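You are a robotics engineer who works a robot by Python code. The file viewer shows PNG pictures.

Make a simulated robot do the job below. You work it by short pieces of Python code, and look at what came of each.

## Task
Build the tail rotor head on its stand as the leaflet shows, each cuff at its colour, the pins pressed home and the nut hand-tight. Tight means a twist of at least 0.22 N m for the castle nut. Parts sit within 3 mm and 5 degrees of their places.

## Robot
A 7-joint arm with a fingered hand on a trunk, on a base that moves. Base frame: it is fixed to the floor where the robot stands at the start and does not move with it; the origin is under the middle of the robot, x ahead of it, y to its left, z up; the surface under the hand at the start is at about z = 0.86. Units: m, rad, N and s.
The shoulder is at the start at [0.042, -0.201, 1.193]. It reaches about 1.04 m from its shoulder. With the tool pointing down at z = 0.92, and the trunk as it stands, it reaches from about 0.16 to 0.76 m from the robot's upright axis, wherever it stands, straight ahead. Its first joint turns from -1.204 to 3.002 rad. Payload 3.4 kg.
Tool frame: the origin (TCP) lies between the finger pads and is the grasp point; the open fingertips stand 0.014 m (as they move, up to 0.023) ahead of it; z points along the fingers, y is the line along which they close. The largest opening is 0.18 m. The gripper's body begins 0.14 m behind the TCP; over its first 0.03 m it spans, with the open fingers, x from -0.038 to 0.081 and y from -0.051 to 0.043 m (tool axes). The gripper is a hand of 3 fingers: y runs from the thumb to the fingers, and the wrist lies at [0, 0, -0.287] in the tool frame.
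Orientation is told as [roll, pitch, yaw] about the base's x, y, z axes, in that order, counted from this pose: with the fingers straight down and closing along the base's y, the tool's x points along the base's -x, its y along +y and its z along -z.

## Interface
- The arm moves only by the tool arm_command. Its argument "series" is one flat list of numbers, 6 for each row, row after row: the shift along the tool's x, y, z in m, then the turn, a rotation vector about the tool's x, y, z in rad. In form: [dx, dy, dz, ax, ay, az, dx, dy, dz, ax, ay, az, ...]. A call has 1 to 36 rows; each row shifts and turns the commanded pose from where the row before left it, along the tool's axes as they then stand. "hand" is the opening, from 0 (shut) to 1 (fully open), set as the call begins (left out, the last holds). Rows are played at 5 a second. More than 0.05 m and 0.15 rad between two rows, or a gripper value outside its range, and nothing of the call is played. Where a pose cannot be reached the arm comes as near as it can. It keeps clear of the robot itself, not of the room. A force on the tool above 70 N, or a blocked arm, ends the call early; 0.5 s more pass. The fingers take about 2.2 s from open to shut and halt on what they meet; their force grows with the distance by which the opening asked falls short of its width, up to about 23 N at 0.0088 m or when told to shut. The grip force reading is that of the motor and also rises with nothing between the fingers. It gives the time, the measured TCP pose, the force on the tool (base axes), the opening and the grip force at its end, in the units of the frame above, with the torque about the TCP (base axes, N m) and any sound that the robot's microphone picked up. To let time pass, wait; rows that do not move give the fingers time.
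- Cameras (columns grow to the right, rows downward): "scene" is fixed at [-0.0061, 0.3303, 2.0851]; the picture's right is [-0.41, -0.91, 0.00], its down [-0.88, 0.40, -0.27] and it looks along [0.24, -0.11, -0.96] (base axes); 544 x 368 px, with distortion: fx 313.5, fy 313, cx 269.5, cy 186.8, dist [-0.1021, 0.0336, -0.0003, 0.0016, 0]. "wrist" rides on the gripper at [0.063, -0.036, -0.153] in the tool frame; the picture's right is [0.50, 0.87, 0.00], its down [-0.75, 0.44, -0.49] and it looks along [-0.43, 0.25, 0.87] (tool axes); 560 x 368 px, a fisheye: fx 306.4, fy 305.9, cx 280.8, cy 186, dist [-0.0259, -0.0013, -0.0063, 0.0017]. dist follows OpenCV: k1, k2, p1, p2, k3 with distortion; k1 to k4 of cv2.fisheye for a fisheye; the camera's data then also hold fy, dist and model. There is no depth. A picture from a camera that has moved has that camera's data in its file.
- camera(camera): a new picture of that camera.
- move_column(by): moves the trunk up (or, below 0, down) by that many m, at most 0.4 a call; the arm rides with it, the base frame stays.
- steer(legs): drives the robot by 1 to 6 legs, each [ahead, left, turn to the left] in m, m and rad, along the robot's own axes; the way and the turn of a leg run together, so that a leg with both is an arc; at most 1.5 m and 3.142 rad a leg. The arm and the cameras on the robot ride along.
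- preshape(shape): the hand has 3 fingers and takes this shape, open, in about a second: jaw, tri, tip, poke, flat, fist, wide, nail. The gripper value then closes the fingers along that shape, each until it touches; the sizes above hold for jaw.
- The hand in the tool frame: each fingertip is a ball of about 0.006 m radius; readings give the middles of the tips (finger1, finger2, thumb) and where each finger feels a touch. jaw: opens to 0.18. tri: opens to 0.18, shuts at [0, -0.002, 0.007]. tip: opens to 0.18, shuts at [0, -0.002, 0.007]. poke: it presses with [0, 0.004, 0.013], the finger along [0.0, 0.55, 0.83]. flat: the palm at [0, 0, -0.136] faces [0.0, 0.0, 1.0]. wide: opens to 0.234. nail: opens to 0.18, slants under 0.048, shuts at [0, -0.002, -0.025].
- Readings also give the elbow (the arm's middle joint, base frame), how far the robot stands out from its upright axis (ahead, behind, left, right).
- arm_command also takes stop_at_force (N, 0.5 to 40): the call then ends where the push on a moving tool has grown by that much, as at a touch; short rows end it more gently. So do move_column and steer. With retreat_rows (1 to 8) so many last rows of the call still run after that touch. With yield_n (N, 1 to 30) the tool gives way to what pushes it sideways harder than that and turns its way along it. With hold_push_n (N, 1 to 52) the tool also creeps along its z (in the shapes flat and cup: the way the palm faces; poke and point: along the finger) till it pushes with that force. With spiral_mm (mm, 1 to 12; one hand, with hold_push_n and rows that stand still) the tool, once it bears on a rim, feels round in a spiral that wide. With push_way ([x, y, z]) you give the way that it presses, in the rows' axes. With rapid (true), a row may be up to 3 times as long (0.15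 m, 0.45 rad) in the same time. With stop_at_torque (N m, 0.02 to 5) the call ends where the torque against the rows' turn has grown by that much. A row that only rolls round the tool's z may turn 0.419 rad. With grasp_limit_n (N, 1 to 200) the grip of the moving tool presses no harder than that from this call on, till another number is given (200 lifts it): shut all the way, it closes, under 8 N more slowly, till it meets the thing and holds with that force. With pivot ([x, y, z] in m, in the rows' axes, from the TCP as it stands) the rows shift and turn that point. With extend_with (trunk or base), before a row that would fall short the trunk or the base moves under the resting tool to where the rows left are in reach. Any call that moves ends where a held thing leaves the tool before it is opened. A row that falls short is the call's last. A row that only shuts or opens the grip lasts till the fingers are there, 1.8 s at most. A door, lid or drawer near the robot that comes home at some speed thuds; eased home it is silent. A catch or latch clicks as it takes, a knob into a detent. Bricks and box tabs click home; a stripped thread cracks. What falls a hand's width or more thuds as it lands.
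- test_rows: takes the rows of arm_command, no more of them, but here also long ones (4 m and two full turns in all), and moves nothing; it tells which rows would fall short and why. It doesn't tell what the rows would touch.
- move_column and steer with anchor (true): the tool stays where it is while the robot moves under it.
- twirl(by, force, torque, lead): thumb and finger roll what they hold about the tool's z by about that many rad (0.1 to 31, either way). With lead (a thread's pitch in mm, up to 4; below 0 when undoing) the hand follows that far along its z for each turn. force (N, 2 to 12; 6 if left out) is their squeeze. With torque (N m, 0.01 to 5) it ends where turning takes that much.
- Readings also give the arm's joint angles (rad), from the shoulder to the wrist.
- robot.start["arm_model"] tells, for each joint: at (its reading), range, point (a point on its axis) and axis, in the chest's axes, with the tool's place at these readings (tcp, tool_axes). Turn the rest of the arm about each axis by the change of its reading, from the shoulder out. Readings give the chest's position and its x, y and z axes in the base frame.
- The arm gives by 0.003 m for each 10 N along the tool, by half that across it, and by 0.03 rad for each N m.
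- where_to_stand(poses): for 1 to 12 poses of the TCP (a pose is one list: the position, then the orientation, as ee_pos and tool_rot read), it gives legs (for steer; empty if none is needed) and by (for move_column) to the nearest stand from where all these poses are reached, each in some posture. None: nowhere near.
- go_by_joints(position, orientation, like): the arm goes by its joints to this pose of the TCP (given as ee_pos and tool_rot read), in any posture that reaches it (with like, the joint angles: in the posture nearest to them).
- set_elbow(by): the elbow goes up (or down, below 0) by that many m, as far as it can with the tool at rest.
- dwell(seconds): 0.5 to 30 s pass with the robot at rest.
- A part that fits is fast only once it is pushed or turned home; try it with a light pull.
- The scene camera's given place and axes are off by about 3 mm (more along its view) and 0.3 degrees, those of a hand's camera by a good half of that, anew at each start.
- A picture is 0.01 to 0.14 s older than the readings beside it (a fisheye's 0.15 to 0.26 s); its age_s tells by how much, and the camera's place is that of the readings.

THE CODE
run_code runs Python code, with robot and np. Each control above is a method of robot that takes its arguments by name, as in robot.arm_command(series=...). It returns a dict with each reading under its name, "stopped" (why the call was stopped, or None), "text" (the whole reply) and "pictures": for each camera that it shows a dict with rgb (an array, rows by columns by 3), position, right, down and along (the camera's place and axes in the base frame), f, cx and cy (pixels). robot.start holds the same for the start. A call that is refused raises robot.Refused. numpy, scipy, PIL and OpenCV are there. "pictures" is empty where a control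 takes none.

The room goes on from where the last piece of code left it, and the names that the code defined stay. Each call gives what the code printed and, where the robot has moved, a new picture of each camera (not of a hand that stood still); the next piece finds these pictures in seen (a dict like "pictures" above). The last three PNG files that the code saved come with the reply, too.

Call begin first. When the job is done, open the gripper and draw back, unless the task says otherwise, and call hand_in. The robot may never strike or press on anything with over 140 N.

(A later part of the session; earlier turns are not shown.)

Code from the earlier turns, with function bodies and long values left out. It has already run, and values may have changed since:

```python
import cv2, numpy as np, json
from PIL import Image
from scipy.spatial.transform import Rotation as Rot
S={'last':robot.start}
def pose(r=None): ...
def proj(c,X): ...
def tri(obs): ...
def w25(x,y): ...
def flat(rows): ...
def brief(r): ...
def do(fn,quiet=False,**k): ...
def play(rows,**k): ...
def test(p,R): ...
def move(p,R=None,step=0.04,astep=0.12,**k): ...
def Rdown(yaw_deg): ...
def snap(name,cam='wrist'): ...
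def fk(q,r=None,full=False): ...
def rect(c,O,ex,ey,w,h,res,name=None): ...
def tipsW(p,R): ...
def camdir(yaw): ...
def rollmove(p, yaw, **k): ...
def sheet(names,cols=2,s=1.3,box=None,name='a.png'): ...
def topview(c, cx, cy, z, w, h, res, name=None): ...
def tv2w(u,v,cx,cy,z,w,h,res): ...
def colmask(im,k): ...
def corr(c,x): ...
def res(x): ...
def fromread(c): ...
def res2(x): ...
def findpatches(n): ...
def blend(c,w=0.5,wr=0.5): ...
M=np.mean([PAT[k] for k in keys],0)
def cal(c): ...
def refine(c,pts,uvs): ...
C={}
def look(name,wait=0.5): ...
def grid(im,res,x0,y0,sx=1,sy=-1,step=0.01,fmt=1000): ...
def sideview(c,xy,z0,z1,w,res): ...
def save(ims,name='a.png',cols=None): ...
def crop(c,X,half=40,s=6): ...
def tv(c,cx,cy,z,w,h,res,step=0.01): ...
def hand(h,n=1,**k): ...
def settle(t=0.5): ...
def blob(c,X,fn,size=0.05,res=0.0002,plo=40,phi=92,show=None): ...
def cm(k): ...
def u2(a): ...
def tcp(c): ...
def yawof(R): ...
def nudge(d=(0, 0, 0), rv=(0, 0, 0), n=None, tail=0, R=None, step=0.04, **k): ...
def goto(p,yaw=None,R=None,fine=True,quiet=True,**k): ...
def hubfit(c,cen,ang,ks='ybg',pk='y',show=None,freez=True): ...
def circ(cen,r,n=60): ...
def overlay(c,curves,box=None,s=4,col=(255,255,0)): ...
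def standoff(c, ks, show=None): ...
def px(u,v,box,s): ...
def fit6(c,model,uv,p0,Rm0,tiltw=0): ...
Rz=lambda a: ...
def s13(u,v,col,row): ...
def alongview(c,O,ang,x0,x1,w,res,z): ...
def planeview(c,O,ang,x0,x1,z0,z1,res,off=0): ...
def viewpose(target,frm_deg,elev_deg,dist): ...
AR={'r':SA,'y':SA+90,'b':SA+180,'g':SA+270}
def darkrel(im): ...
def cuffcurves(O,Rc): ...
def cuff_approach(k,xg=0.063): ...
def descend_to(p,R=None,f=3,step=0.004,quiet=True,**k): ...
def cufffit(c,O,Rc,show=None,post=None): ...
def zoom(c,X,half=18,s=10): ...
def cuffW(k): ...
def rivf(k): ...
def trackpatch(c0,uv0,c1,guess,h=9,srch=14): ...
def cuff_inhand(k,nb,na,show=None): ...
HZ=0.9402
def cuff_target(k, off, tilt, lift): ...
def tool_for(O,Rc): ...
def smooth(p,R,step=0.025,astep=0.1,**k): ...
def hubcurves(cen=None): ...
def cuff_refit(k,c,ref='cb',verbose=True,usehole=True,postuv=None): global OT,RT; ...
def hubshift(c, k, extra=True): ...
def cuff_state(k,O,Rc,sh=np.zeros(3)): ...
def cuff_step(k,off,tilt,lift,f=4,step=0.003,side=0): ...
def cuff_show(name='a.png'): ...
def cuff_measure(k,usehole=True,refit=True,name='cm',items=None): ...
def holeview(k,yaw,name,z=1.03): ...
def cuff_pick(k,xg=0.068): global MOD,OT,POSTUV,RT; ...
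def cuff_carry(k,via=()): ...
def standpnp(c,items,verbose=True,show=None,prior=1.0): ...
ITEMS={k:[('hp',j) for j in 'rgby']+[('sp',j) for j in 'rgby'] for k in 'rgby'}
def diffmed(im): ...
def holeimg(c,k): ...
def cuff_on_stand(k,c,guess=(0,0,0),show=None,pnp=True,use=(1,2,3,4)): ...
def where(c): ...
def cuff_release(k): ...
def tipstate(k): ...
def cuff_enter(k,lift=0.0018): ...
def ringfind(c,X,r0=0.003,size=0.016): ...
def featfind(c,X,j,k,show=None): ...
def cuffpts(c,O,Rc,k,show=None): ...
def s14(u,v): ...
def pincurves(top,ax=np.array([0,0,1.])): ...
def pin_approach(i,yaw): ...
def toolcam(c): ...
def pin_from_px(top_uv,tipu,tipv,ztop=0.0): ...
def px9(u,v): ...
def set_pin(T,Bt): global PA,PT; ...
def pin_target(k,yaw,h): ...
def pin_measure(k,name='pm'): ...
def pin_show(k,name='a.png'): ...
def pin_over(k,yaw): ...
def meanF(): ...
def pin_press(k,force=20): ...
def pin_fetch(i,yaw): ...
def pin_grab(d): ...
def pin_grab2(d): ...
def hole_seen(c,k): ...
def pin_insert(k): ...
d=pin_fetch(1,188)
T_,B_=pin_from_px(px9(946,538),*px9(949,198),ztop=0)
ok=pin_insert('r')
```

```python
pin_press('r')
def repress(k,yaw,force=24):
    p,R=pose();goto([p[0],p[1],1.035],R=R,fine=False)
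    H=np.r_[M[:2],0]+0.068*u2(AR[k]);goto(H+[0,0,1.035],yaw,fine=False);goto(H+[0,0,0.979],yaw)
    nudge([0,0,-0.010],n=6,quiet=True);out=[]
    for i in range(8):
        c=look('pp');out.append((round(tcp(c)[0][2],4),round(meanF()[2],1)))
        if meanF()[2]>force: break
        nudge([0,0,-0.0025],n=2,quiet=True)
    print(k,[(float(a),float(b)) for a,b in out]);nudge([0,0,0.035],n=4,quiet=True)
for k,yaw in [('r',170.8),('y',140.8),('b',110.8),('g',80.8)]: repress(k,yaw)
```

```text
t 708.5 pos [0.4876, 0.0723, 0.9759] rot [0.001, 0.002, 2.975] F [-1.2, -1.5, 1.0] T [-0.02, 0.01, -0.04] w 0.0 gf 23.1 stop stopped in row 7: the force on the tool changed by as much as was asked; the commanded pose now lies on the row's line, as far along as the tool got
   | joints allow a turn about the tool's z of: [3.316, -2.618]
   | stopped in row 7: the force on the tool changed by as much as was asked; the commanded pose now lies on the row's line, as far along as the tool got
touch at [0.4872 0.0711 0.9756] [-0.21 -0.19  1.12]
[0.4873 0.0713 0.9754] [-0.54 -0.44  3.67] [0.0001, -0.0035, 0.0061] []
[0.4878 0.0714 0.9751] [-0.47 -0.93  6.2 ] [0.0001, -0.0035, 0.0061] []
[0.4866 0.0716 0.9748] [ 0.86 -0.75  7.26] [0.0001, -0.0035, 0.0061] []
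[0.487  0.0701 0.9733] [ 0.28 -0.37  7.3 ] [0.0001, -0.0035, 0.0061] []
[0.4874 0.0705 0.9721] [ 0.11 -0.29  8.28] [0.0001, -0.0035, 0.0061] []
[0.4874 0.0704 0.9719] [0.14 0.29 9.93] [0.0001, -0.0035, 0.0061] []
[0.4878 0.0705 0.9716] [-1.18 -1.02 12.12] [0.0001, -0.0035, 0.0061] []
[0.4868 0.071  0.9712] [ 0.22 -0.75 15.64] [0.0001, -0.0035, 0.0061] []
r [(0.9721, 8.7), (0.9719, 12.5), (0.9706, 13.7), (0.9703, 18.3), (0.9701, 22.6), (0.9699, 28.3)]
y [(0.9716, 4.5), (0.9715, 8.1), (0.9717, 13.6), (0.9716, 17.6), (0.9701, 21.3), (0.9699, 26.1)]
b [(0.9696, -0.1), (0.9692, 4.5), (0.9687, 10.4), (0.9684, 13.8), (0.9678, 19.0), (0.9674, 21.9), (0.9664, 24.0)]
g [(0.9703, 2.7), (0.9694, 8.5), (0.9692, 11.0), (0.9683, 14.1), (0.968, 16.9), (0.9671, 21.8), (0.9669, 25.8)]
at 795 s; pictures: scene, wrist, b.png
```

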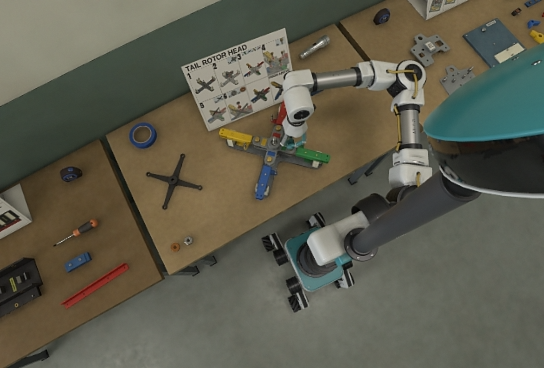

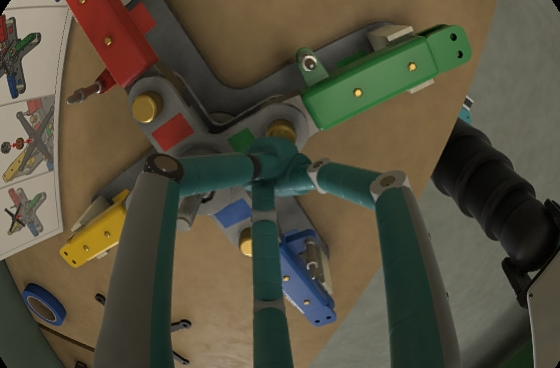

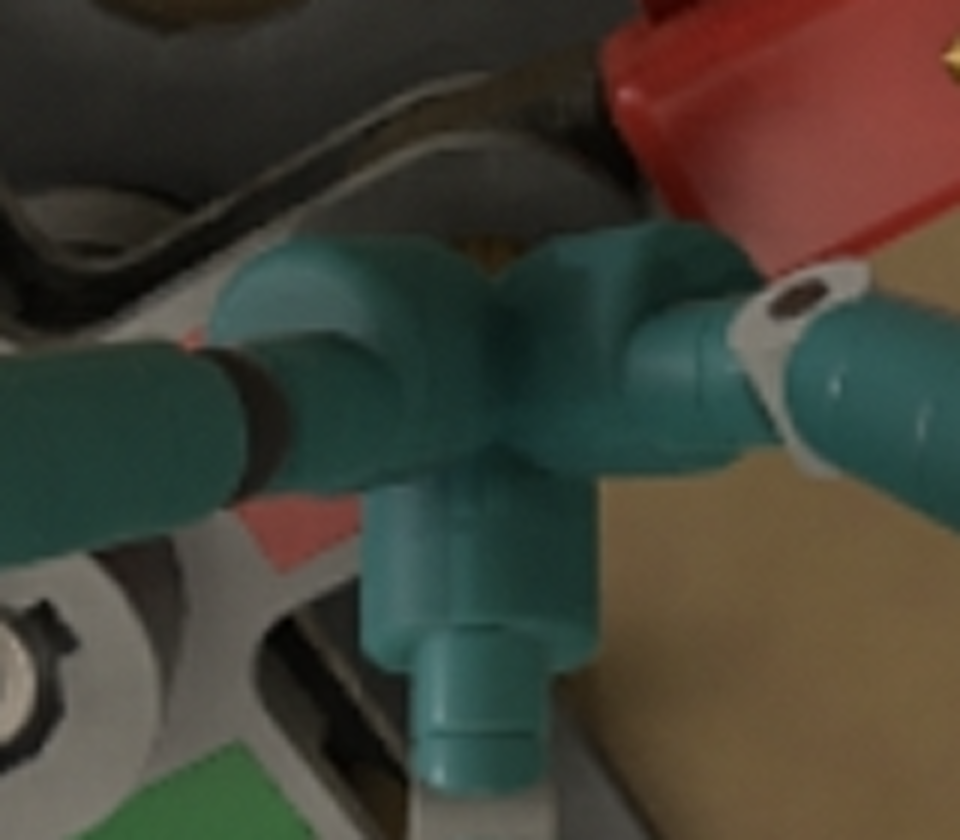

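```python
nudge([0,0,0.05],n=3,quiet=True);r=hand(1,2,quiet=True);print(r['fingertips'])
vs=[]
for yaw in (20,110,200,290):
    xy=M[:2]-0.075*camdir(yaw);n='i%d'%yaw;goto([*xy,1.035],yaw,fine=False);c=look(n,0);C[n]=standpnp(c,ITEMS['r'],verbose=False);vs.append(n)
sheet(vs,2,1.4)
ims=[]
for n,ks in [('i20','yb'),('i110','bg'),('i200','gr'),('i290','ry')]:
    for k in ks:
        H=np.r_[M[:2],HZ]+0.068*u2(AR[k]);c=C[n];u,v=np.round(proj(c,H+[0,0,0.007])).astype(int)
        ims.append(overlay(c,[circ(H,0.01,24),circ(H+[0,0,0.015],0.0085,24)],(max(u-22,0),max(v-22,0),max(u-22,0)+44,max(v-22,0)+44),8))
save(ims,'b.png',4)
```

```text
[[0.0831, 0.048, 0.0075], [-0.0831, 0.0482, 0.0084], [0.0002, -0.0961, 0.0079]]
   used ['hpr', 'hpg', 'hpb'] cam shift [ 0.3  0.2 -0.5] res 0.2
   used ['hpr', 'hpg', 'hpy'] cam shift [-0.2 -0.1 -0.1] res 0.2
   used ['hpr', 'hpb', 'hpy'] cam shift [ 0.2 -0.9 -0.2] res 0.3
   used ['hpg', 'hpb', 'hpy'] cam shift [-0.4 -0.4 -0.1] res 0.1
at 813 s; pictures: scene, wrist, a.png, b.png
```

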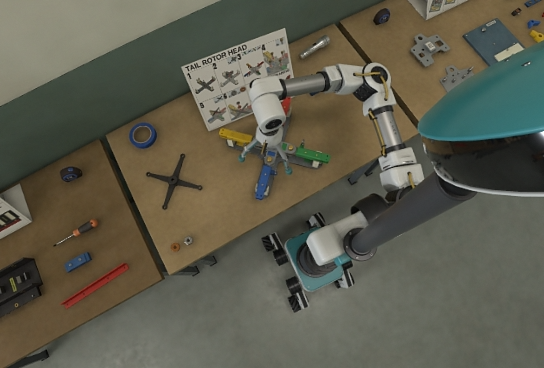

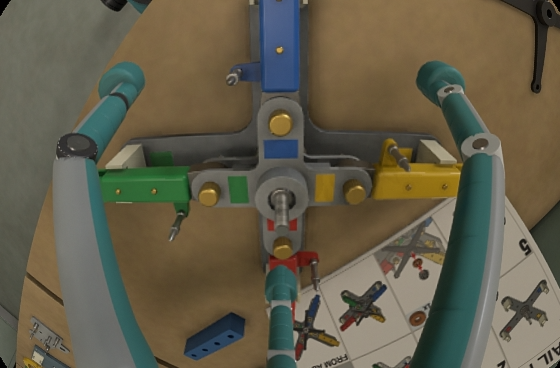

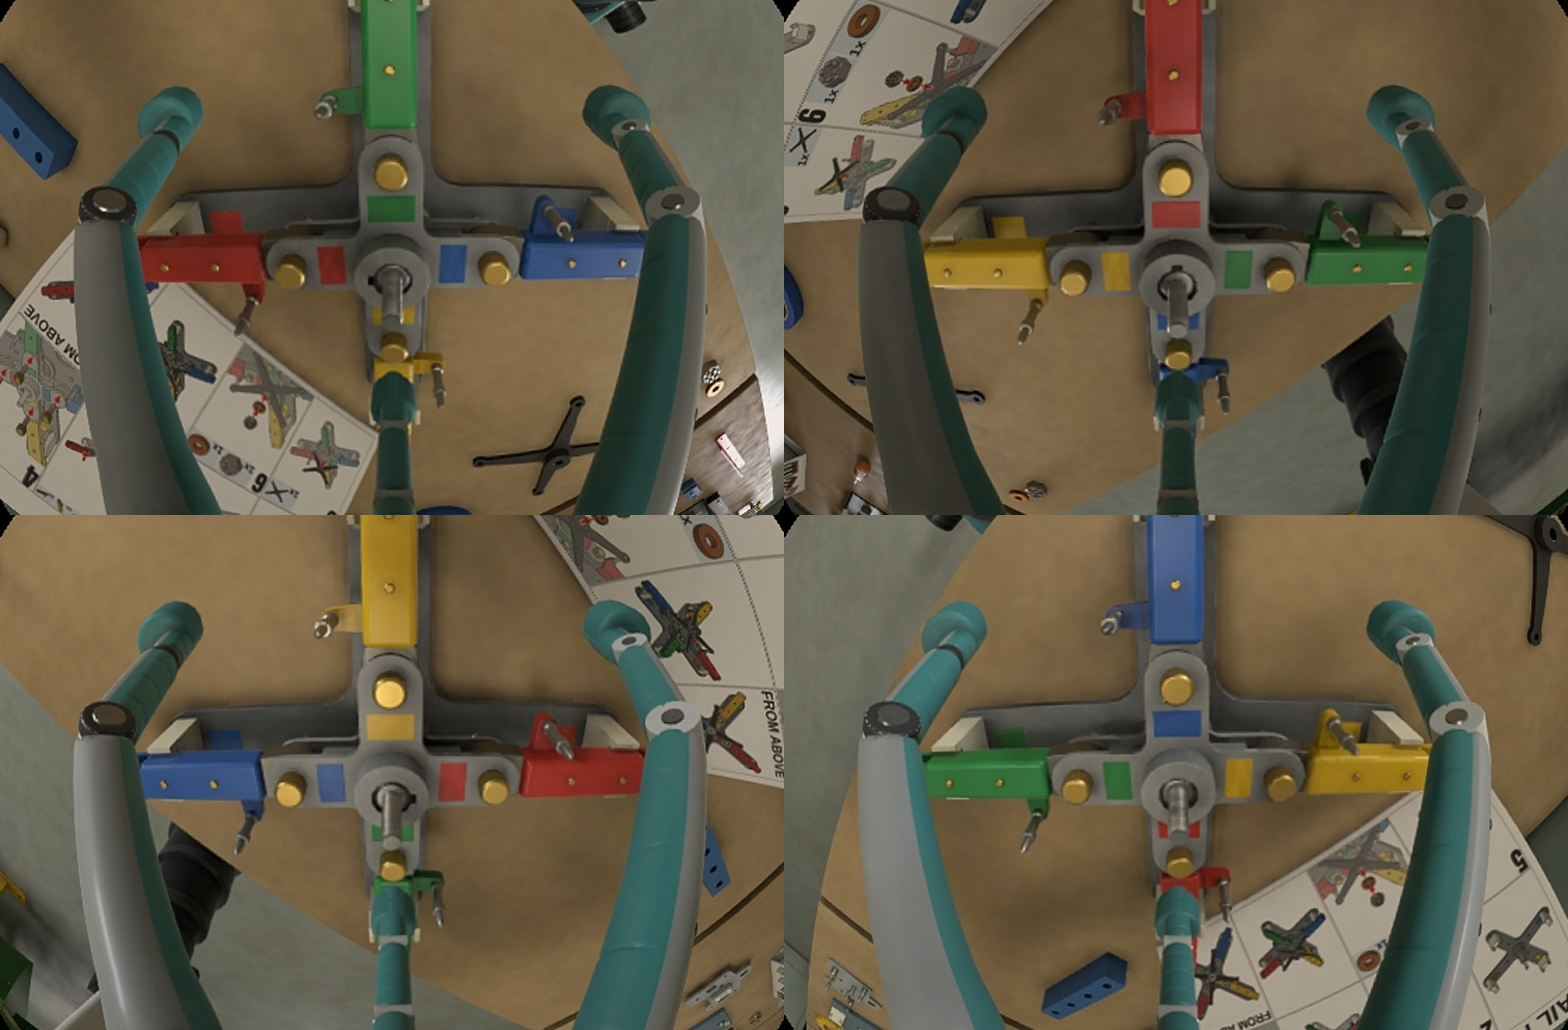

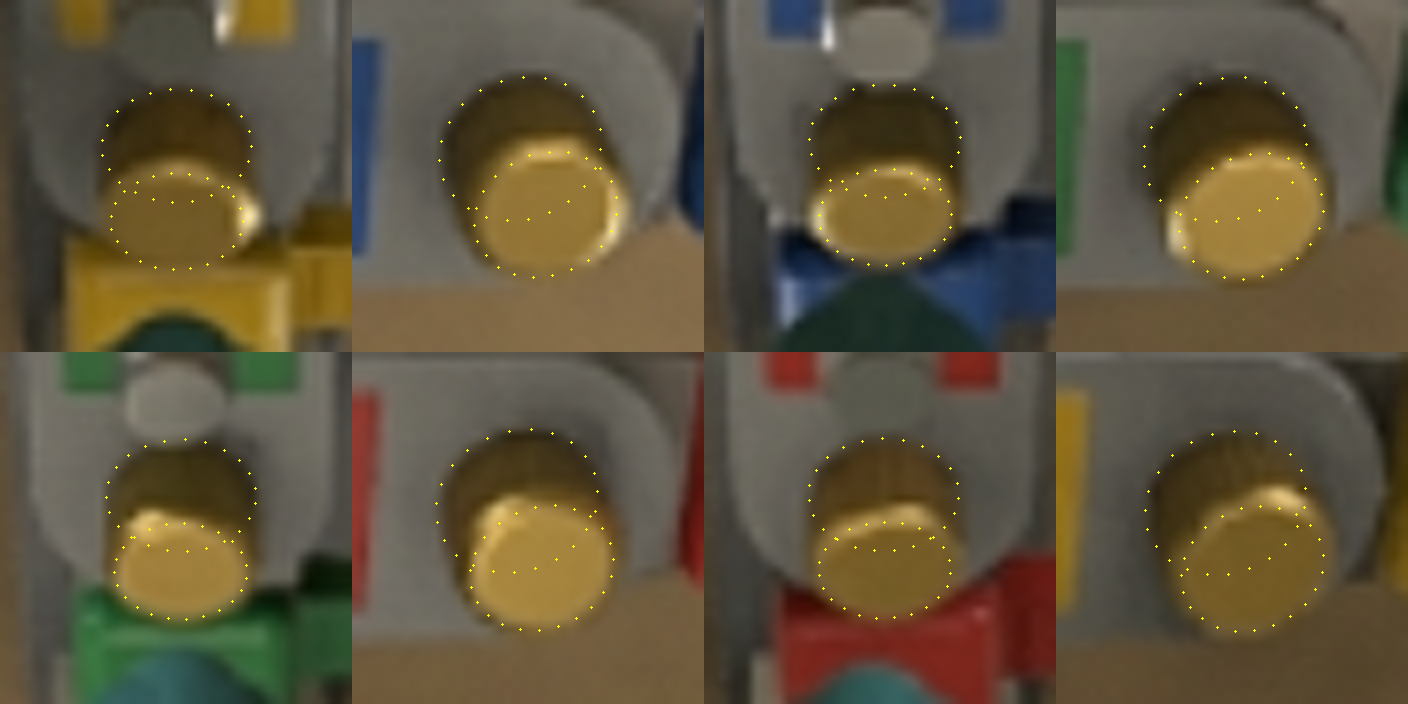

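```python
POST={k:np.r_[M[:2],0.97]+Rz(AR[k])@np.array([0.1075,0.036,0]) for k in 'rybg'}
rows_=[]
def colcentre(c,X,z0,z1):
    d=np.r_[np.array(X[:2])-c['position'][:2],0];d/=np.linalg.norm(d);ex=np.array([d[1],-d[0],0]);return ex
for k in 'rybg':
    for n in vs:
        im=sideview(C[n],POST[k],0.945,0.98,0.024,0.00011).copy();cv2.line(im,(109,45),(109,318),(255,255,0),1);cv2.putText(im,k,(190,40),0,0.6,(255,255,255),1);rows_.append(im)
save(rows_,'a.png',8)
```

```text
at 813 s; pictures: a.png
```

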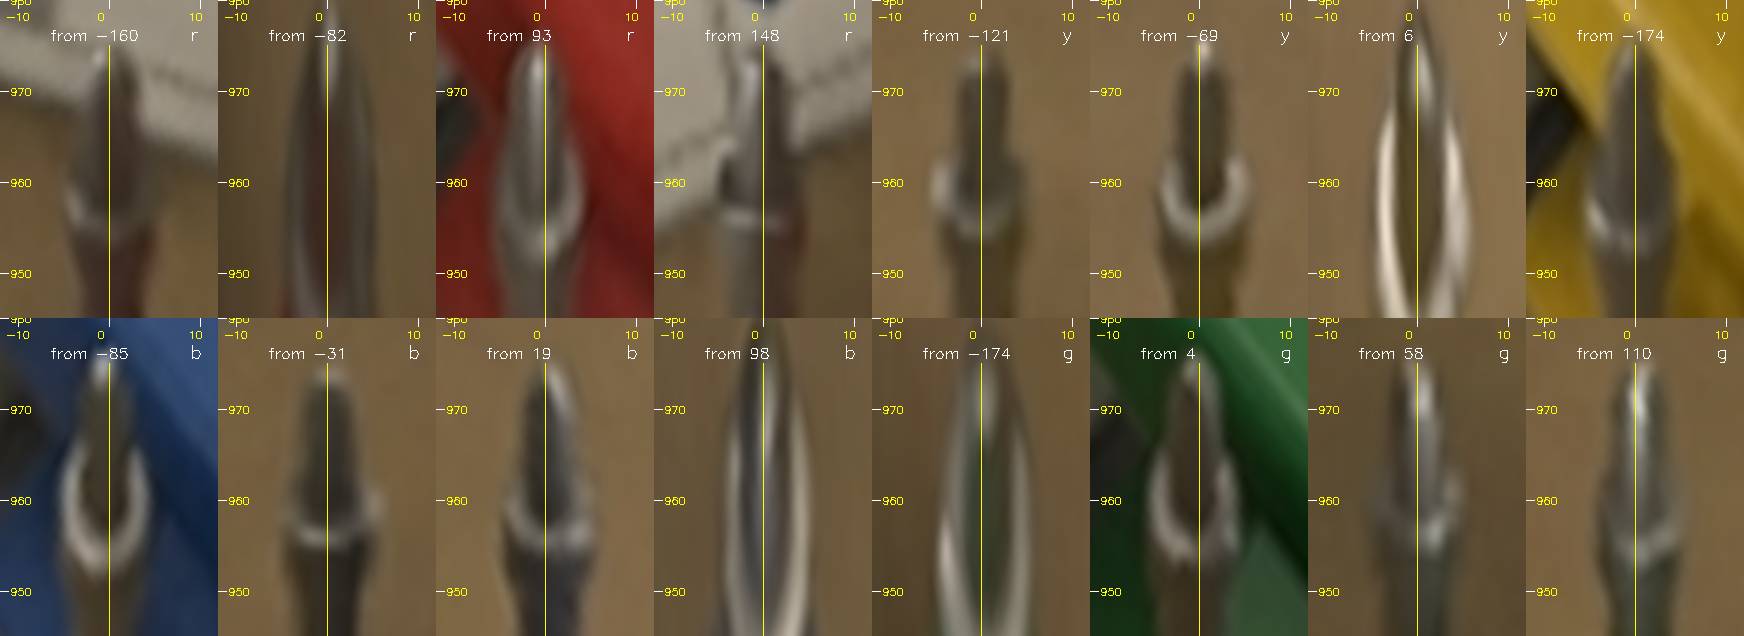

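```python
goto([0.40,0.12,1.08],180,fine=False)
r=do('steer',legs=[[-0.07,0,0],[0,0.34,0]]);r=settle(2);print(r['robot x, y, heading'],r['ee_pos'],r['stands out'])
for p in ([0.495,0.54,0.88],[0.233,0.626,0.87],[0.434,0.114,0.98]): test(p,Rdown(150))
```

```text
t 820.4 pos [0.33, 0.4462, 1.078] rot [-0.005, -0.002, 3.139] F [1.0, -0.4, 0.3] T [0.08, 0.03, -0.01] w 0.1803 gf 0.1 stop None
[-0.1059, 0.4205, -0.005] [0.3297, 0.4604, 1.0764] [0.547, 0.279, 0.271, 0.374]
every row is in reach
fingertips at the last pose, as now bent (base frame): [[0.543, 0.452, 0.872], [0.399, 0.535, 0.873], [0.543, 0.618, 0.875]]
every row is in reach
fingertips at the last pose, as now bent (base frame): [[0.281, 0.538, 0.863], [0.137, 0.621, 0.864], [0.281, 0.704, 0.865]]
every row is in reach
fingertips at the last pose, as now bent (base frame): [[0.481, 0.025, 0.969], [0.337, 0.108, 0.97], [0.481, 0.191, 0.972]]
at 822 s; pictures: scene, wrist
```

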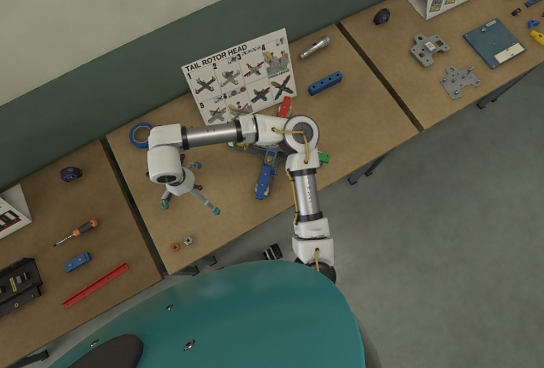

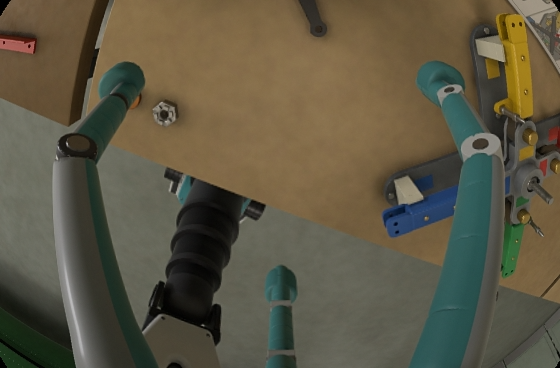

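```python
sp=np.array([0.495,0.5415])
for yaw,dz,dd in ((195,0.97,0.02),(105,0.97,0.02),(15,0.94,0.09)):
    goto([*(sp-dd*camdir(yaw)),dz],yaw,fine=False);look('sp%d'%yaw,0)
nw=np.array([0.235,0.598])
goto([0.33,0.54,0.97],30,fine=False)
for yaw,dz,dd in ((60,0.92,0.04),(150,0.92,0.06),(240,0.92,0.03)):
    goto([*(nw-dd*camdir(yaw)),dz],yaw,fine=False);look('nw%d'%yaw,0);print(S['last']['joint angles'])
sheet(['sp195','sp105','sp15','nw60','nw150','nw240'],2,1.4)
```

```text
[1.782, 0.096, -1.676, 1.826, -1.456, 1.445, 2.241]
[1.721, 0.016, -1.63, 1.564, -1.489, 1.517, 0.49]
[1.7, -0.079, -1.592, 1.635, -1.52, 1.541, -0.902]
at 844 s; pictures: scene, wrist, a.png
```

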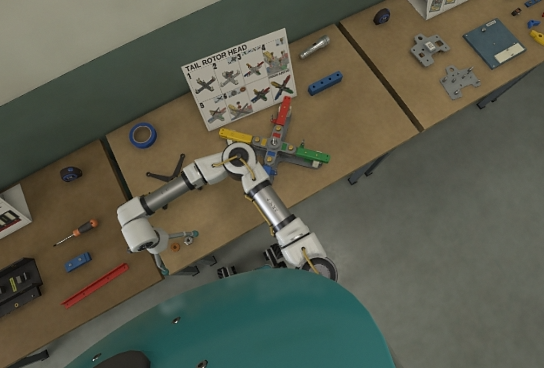

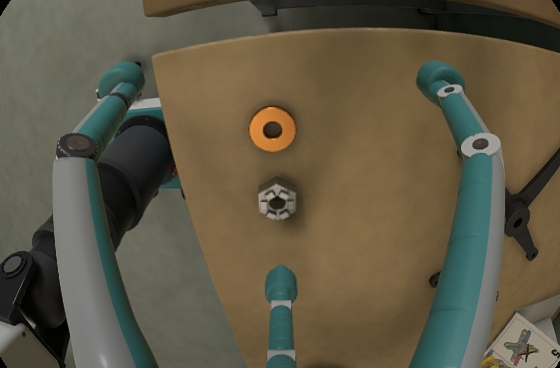

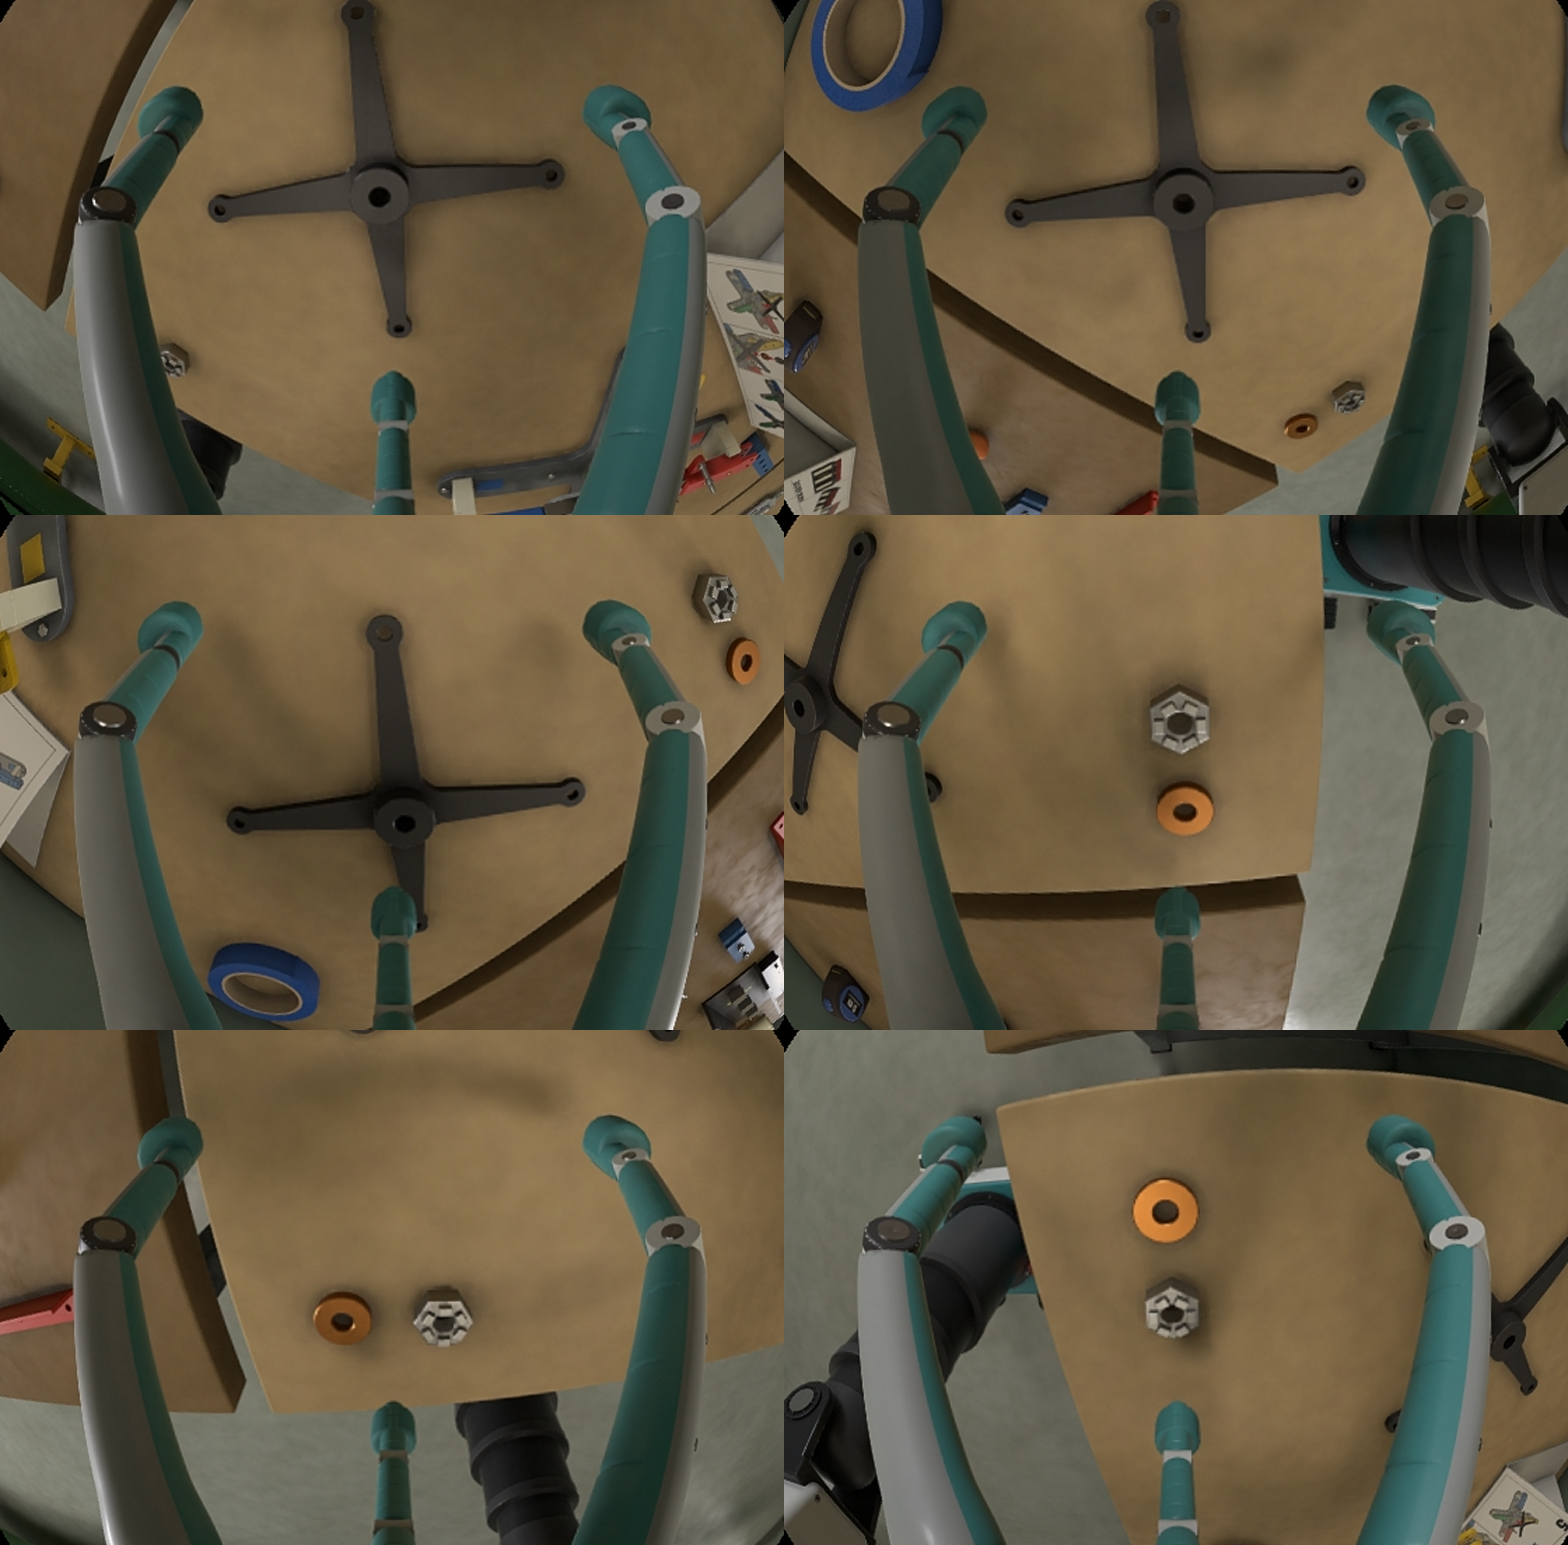

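```python
G={'c':[('sp195',(379,195)),('sp105',(1183,202)),('sp15',(404,822))],
'e_sw':[('sp195',(399,326)),('sp105',(1353,181)),('sp15',(384,633))],
'e_nw':[('sp195',(219,208)),('sp105',(1198,331)),('sp15',(572,792))],
'e_ne':[('sp195',(357,13)),('sp105',(1018,212))],
'e_se':[('sp195',(551,174)),('sp105',(1163,14)),('sp15',(238,820))],
'w':[('nw60',(1185,812)),('nw150',(342,1320)),('nw240',(1165,1212))],
'n':[('nw60',(1180,724)),('nw150',(442,1324)),('nw240',(1172,1315))]}
GX={}
for k_,o in G.items(): GX[k_],e=tri([(C[n],s14(*uv)) for n,uv in o]);print(k_,GX[k_],np.abs(e).max())
def gam(im,g=0.6): return (255*(im/255.)**g).astype(np.uint8)
save([gam(sideview(C[n],GX['c'],0.84,0.90,0.08,0.00016)) for n in ('sp15','nw60','nw240')]+[gam(tv(C[n],*GX['c'],0.08,0.06,0.00016)) for n in ('sp15','sp105','sp195')],'a.png',3)
save([sideview(C[n],GX[k_],0.84,0.90,0.05,0.00016) for k_ in 'wn' for n in ('nw150','sp105')]+[tv(C[n],*GX[k_],0.05,0.06,0.00016) for k_ in 'wn' for n in ('nw60','nw240')],'b.png',4)
```

```text
c [0.4867 0.5415 0.8769] 0.1
e_sw [0.4153 0.4521 0.8634] 1.0
e_nw [0.3968 0.6135 0.8614] 0.3
e_ne [0.5584 0.6301 0.8615] 0.3
e_se [0.5762 0.4688 0.8619] 0.4
w [0.2302 0.6276 0.8645] 1.5
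n [0.2331 0.5696 0.8719] 1.5
at 844 s; pictures: a.png, b.png
```

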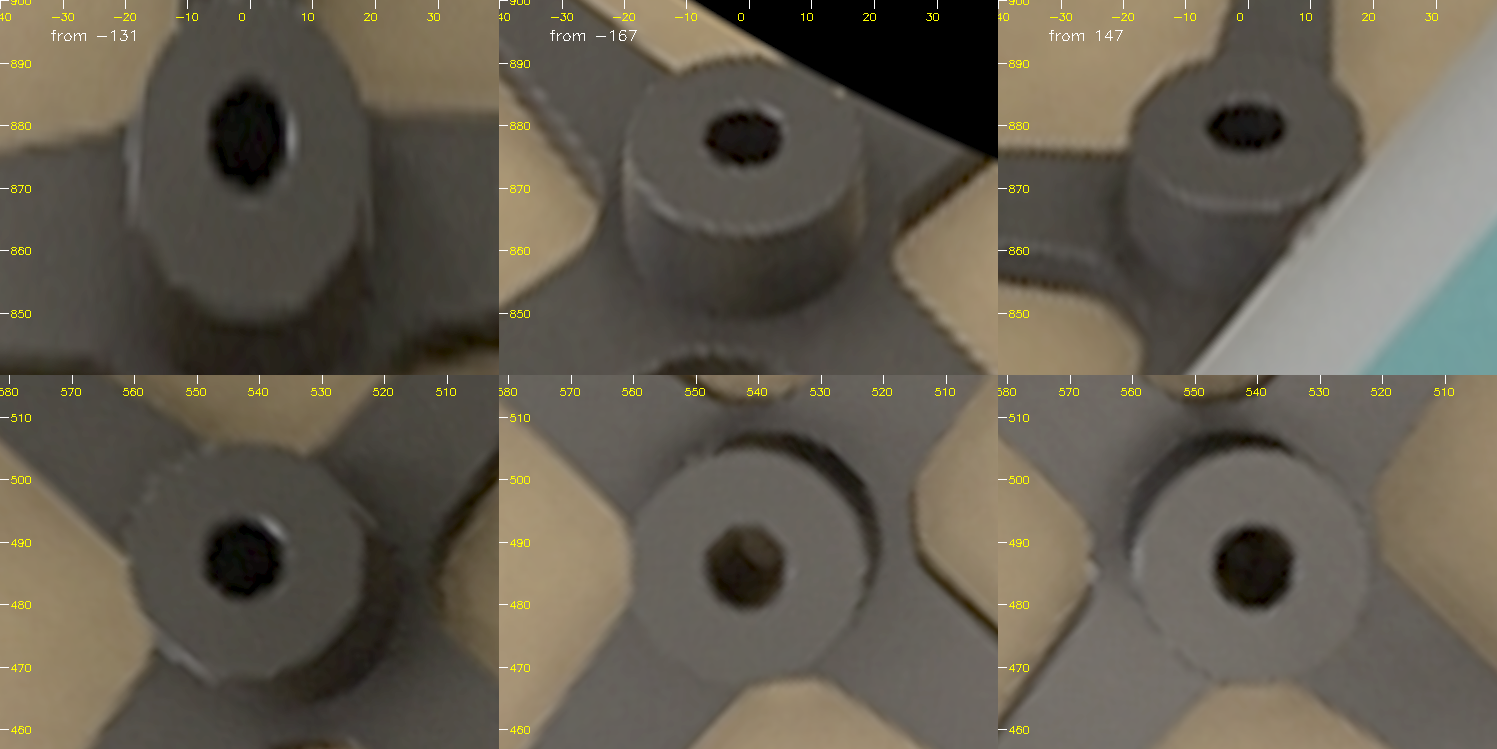

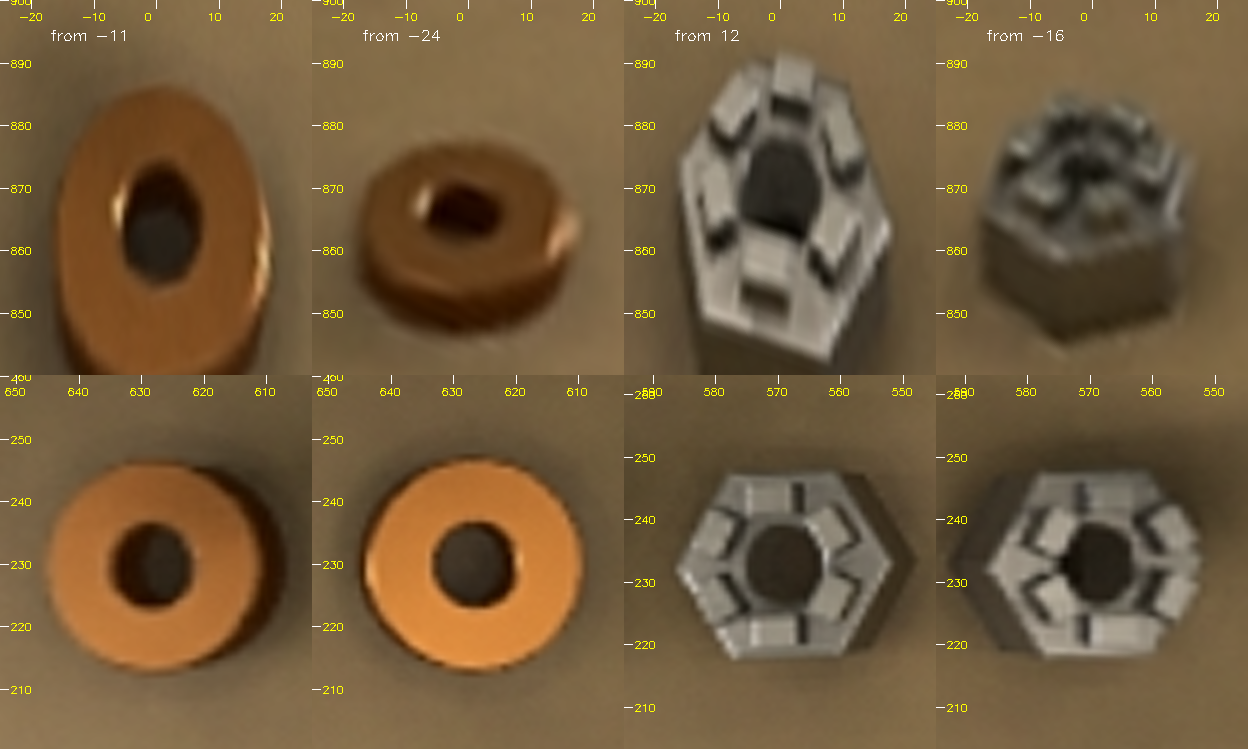

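```python
SPc=np.array([0.4868,0.5413]);SPa=51.15
goto([0.30,0.57,0.98],200,fine=False)
goto([*SPc,0.97],SPa+105,fine=False);hand(0.28,quiet=True)
goto([*SPc,0.905],SPa+105)
r=descend_to([*SPc,0.874],Rdown(SPa+105),f=2.5,step=0.0025)
c=look('sa');print(tcp(c)[0],meanF())
def spcurves(O,Rs): return [O+x@Rs.T for x in [circ([0,0,0.018],0.0065,24),circ([0,0,0.018],0.019,40)]+[circ(0.1146*u2(a)+[0,0,0.005],0.004,16) for a in (0,90,180,270)]]
Image.fromarray(overlay(c,spcurves(np.r_[SPc,0.859],Rz(SPa)),(100,0,460,300),4)).save('a.png')
```

```text
t 857.4 pos [0.488, 0.5411, 0.8811] rot [-0.003, 0.006, 2.728] F [-0.2, -0.8, 0.7] T [0.01, -0.03, 0.0] w 0.0503 gf 0.1 stop stopped in row 12: the force on the tool changed by as much as was asked; the commanded pose now lies on the row's line, as far along as the tool got
   | touch: [[0.0265, 0.0158, 0.0137], -, -]
   | joints allow a turn about the tool's z of: [3.142, -2.793]
   | stopped in row 12: the force on the tool changed by as much as was asked; the commanded pose now lies on the row's line, as far along as the tool got
[0.487  0.5398 0.8816] [-0.52  0.06  1.19]
at 858 s; pictures: scene, wrist, a.png
```

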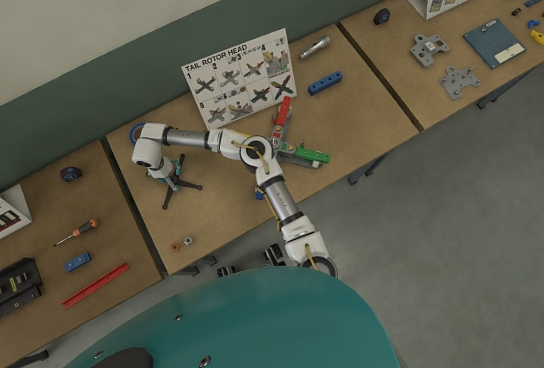

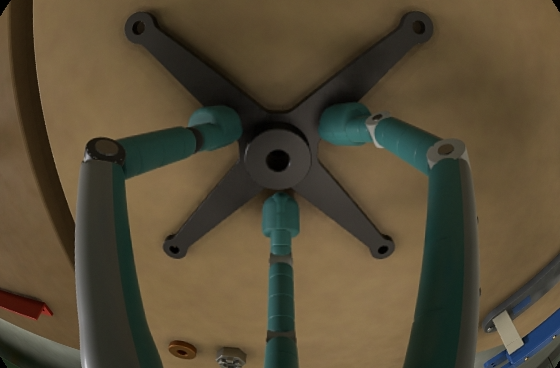

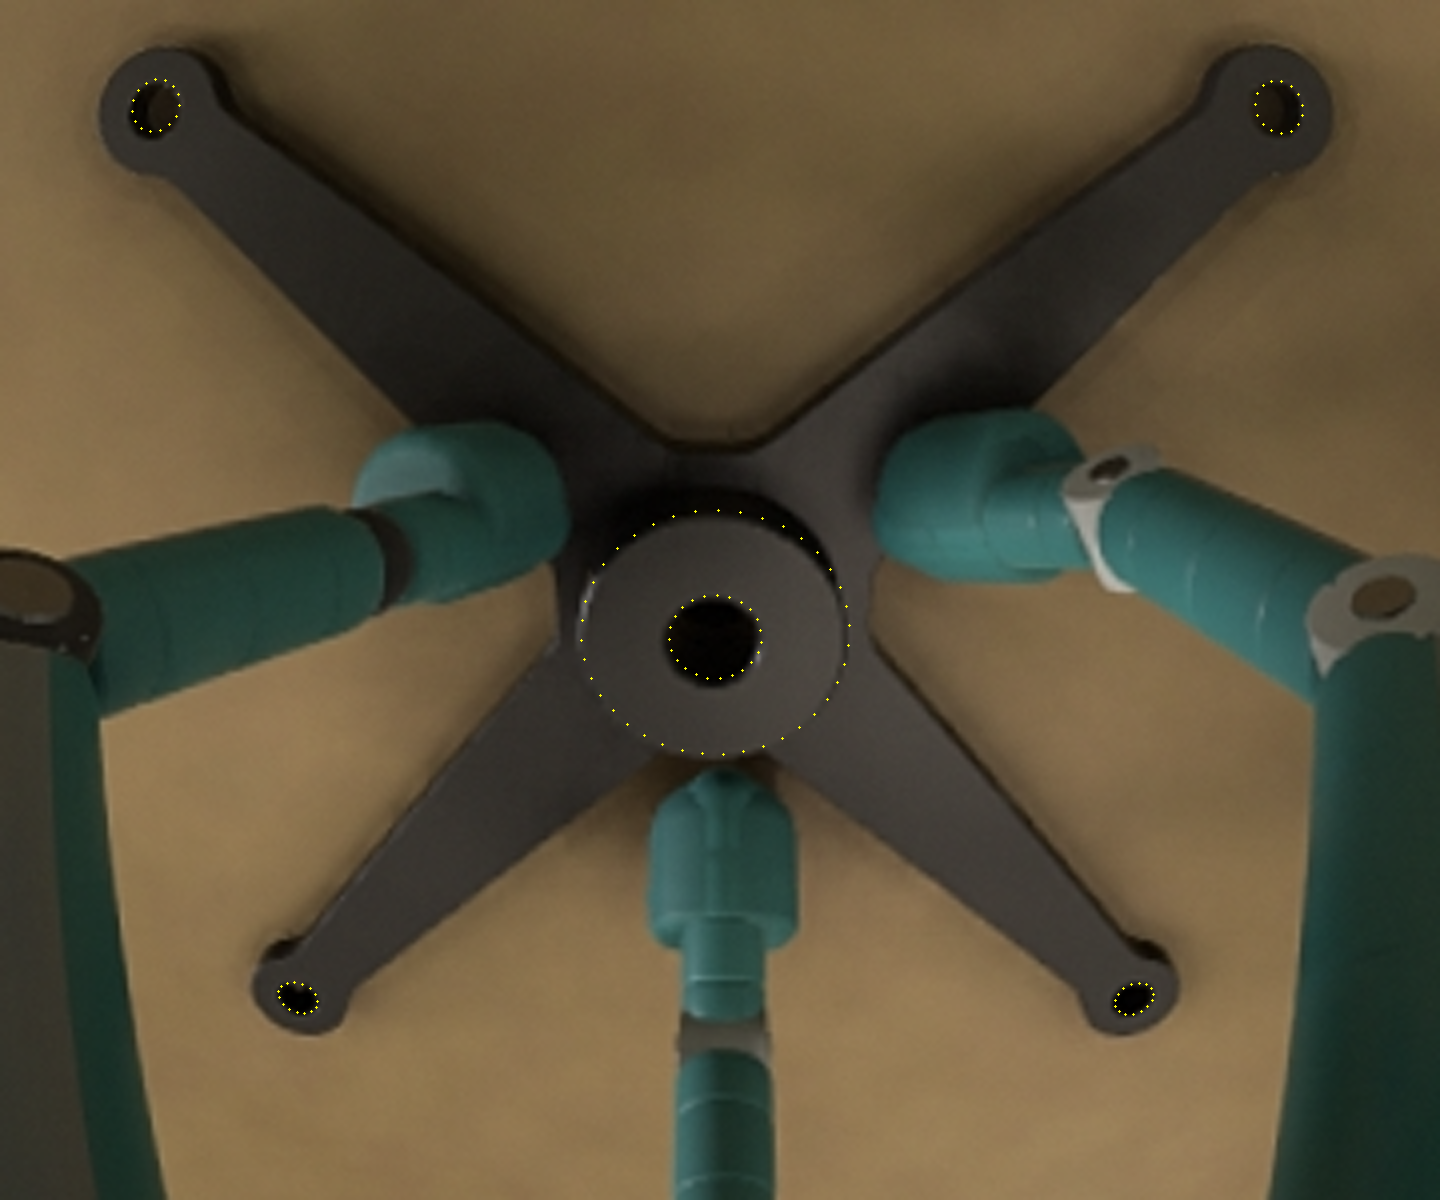

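```python
nudge([-0.0003,0.0015,0.0003],n=1,quiet=True);look('sb')
r=hand(0,3,grasp_limit_n=15);print(r['fingertips']);look('sc')
r=nudge([0,0,0.03],n=6,quiet=True);c=look('sd');brief(S['last'])
def edgefit(c,X,r,res=0.0001,rng=0.003,angs=np.arange(0,360,12),d=0.0006,sign=1,Rs=np.eye(3)):
    g=cv2.GaussianBlur(np.log(c['rgb'].astype(np.float32).mean(2)+8),(0,0),0.5)
    U=np.array([u2(a) for a in angs])@Rs.T;X=np.array(X,float)
    for step,rg in ((0.0004,rng),(res,0.0005)):
        o=np.arange(-rg,rg+1e-9,step);D=np.array([[a,b,0] for a in o for b in o])
        def samp(rr):
            uv=proj(c,(X+D[:,None,:]+rr*U[None]).reshape(-1,3)).astype(np.float32).reshape(len(D),len(U),2)
            return cv2.remap(g,uv[...,0],uv[...,1],cv2.INTER_LINEAR)
        df=samp(r+d)-samp(r-d);df=np.abs(df) if sign==0 else sign*df
        sc=np.sqrt(np.clip(df,0,None)).mean(1);X=X+D[sc.argmax()]
    return X,proj(c,X),float(sc.max())
SPM=np.array([[0,0,0.018]]+[0.1146*u2(a)+[0,0,0.005] for a in (0,90,180,270)])
def spfit(c,O,Rs,rng=0.004):
    uv=[edgefit(c,O+Rs@m,0.0066 if i==0 else 0.004,rng=rng,Rs=Rs,sign=0)[1] for i,m in enumerate(SPM)]
    O2,R2,e=fit6(c,SPM,uv,O,Rs);print('spider',O2,Rot.from_matrix(R2).as_euler('xyz',degrees=True),e[:-2].round(1));return O2,R2
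O0,Rs0=spfit(C['sb'],np.r_[SPc,0.86],Rz(SPa))
pb,Rb=tcp(C['sb']);p,R=tcp(c)
O1,Rs1=spfit(c,p+R@Rb.T@(O0-pb),R@Rb.T@Rs0)
Image.fromarray(overlay(c,spcurves(O1,Rs1),(100,0,460,300),4)).save('a.png')
```

```text
t 860.8 pos [0.4869, 0.5415, 0.8807] rot [-0.003, -0.001, 2.729] F [0.2, 0.3, 0.5] T [0.02, 0.05, 0.01] w 0.0339 gf 11.0 stop None
   | mean force: [0.03, -0.09, 0.34]
   | touch: [[0.0167, 0.0103, 0.007], [-0.0212, 0.01, 0.0148], [-0.0009, -0.0182, 0.0069]]
   | joints allow a turn about the tool's z of: [3.142, -2.793]
[[0.0199, 0.0115, 0.0068], [-0.0207, 0.0117, 0.0079], [0.0002, -0.022, 0.0076]]
t 863.5 pos [0.4862, 0.5407, 0.9107] rot [-0.003, 0.002, 2.728] F [0.0, 0.2, -2.9] T [0.01, -0.02, 0.04] w 0.0338 gf 14.8 stop None
   | mean force: [-0.03, 0.38, -2.54]
   | touch: [[0.0156, 0.0109, 0.007], [-0.0158, 0.0089, 0.0069], [-0.0008, -0.0168, 0.0064]]
spider [0.4867 0.5418 0.8583] [-0.385   0.0277 51.2916] [ 0.1 -0.3 -0.1  0.1  0.1  0.  -0.1  0.1  0.   0.1]
spider [0.4842 0.5397 0.8874] [-0.7388 -1.8533 49.3237] [ 0.5 -0.8 -0.7  0.   0.2 -0.2  0.2  0.5 -0.2  0.7]
at 864 s; pictures: scene, wrist, a.png
```

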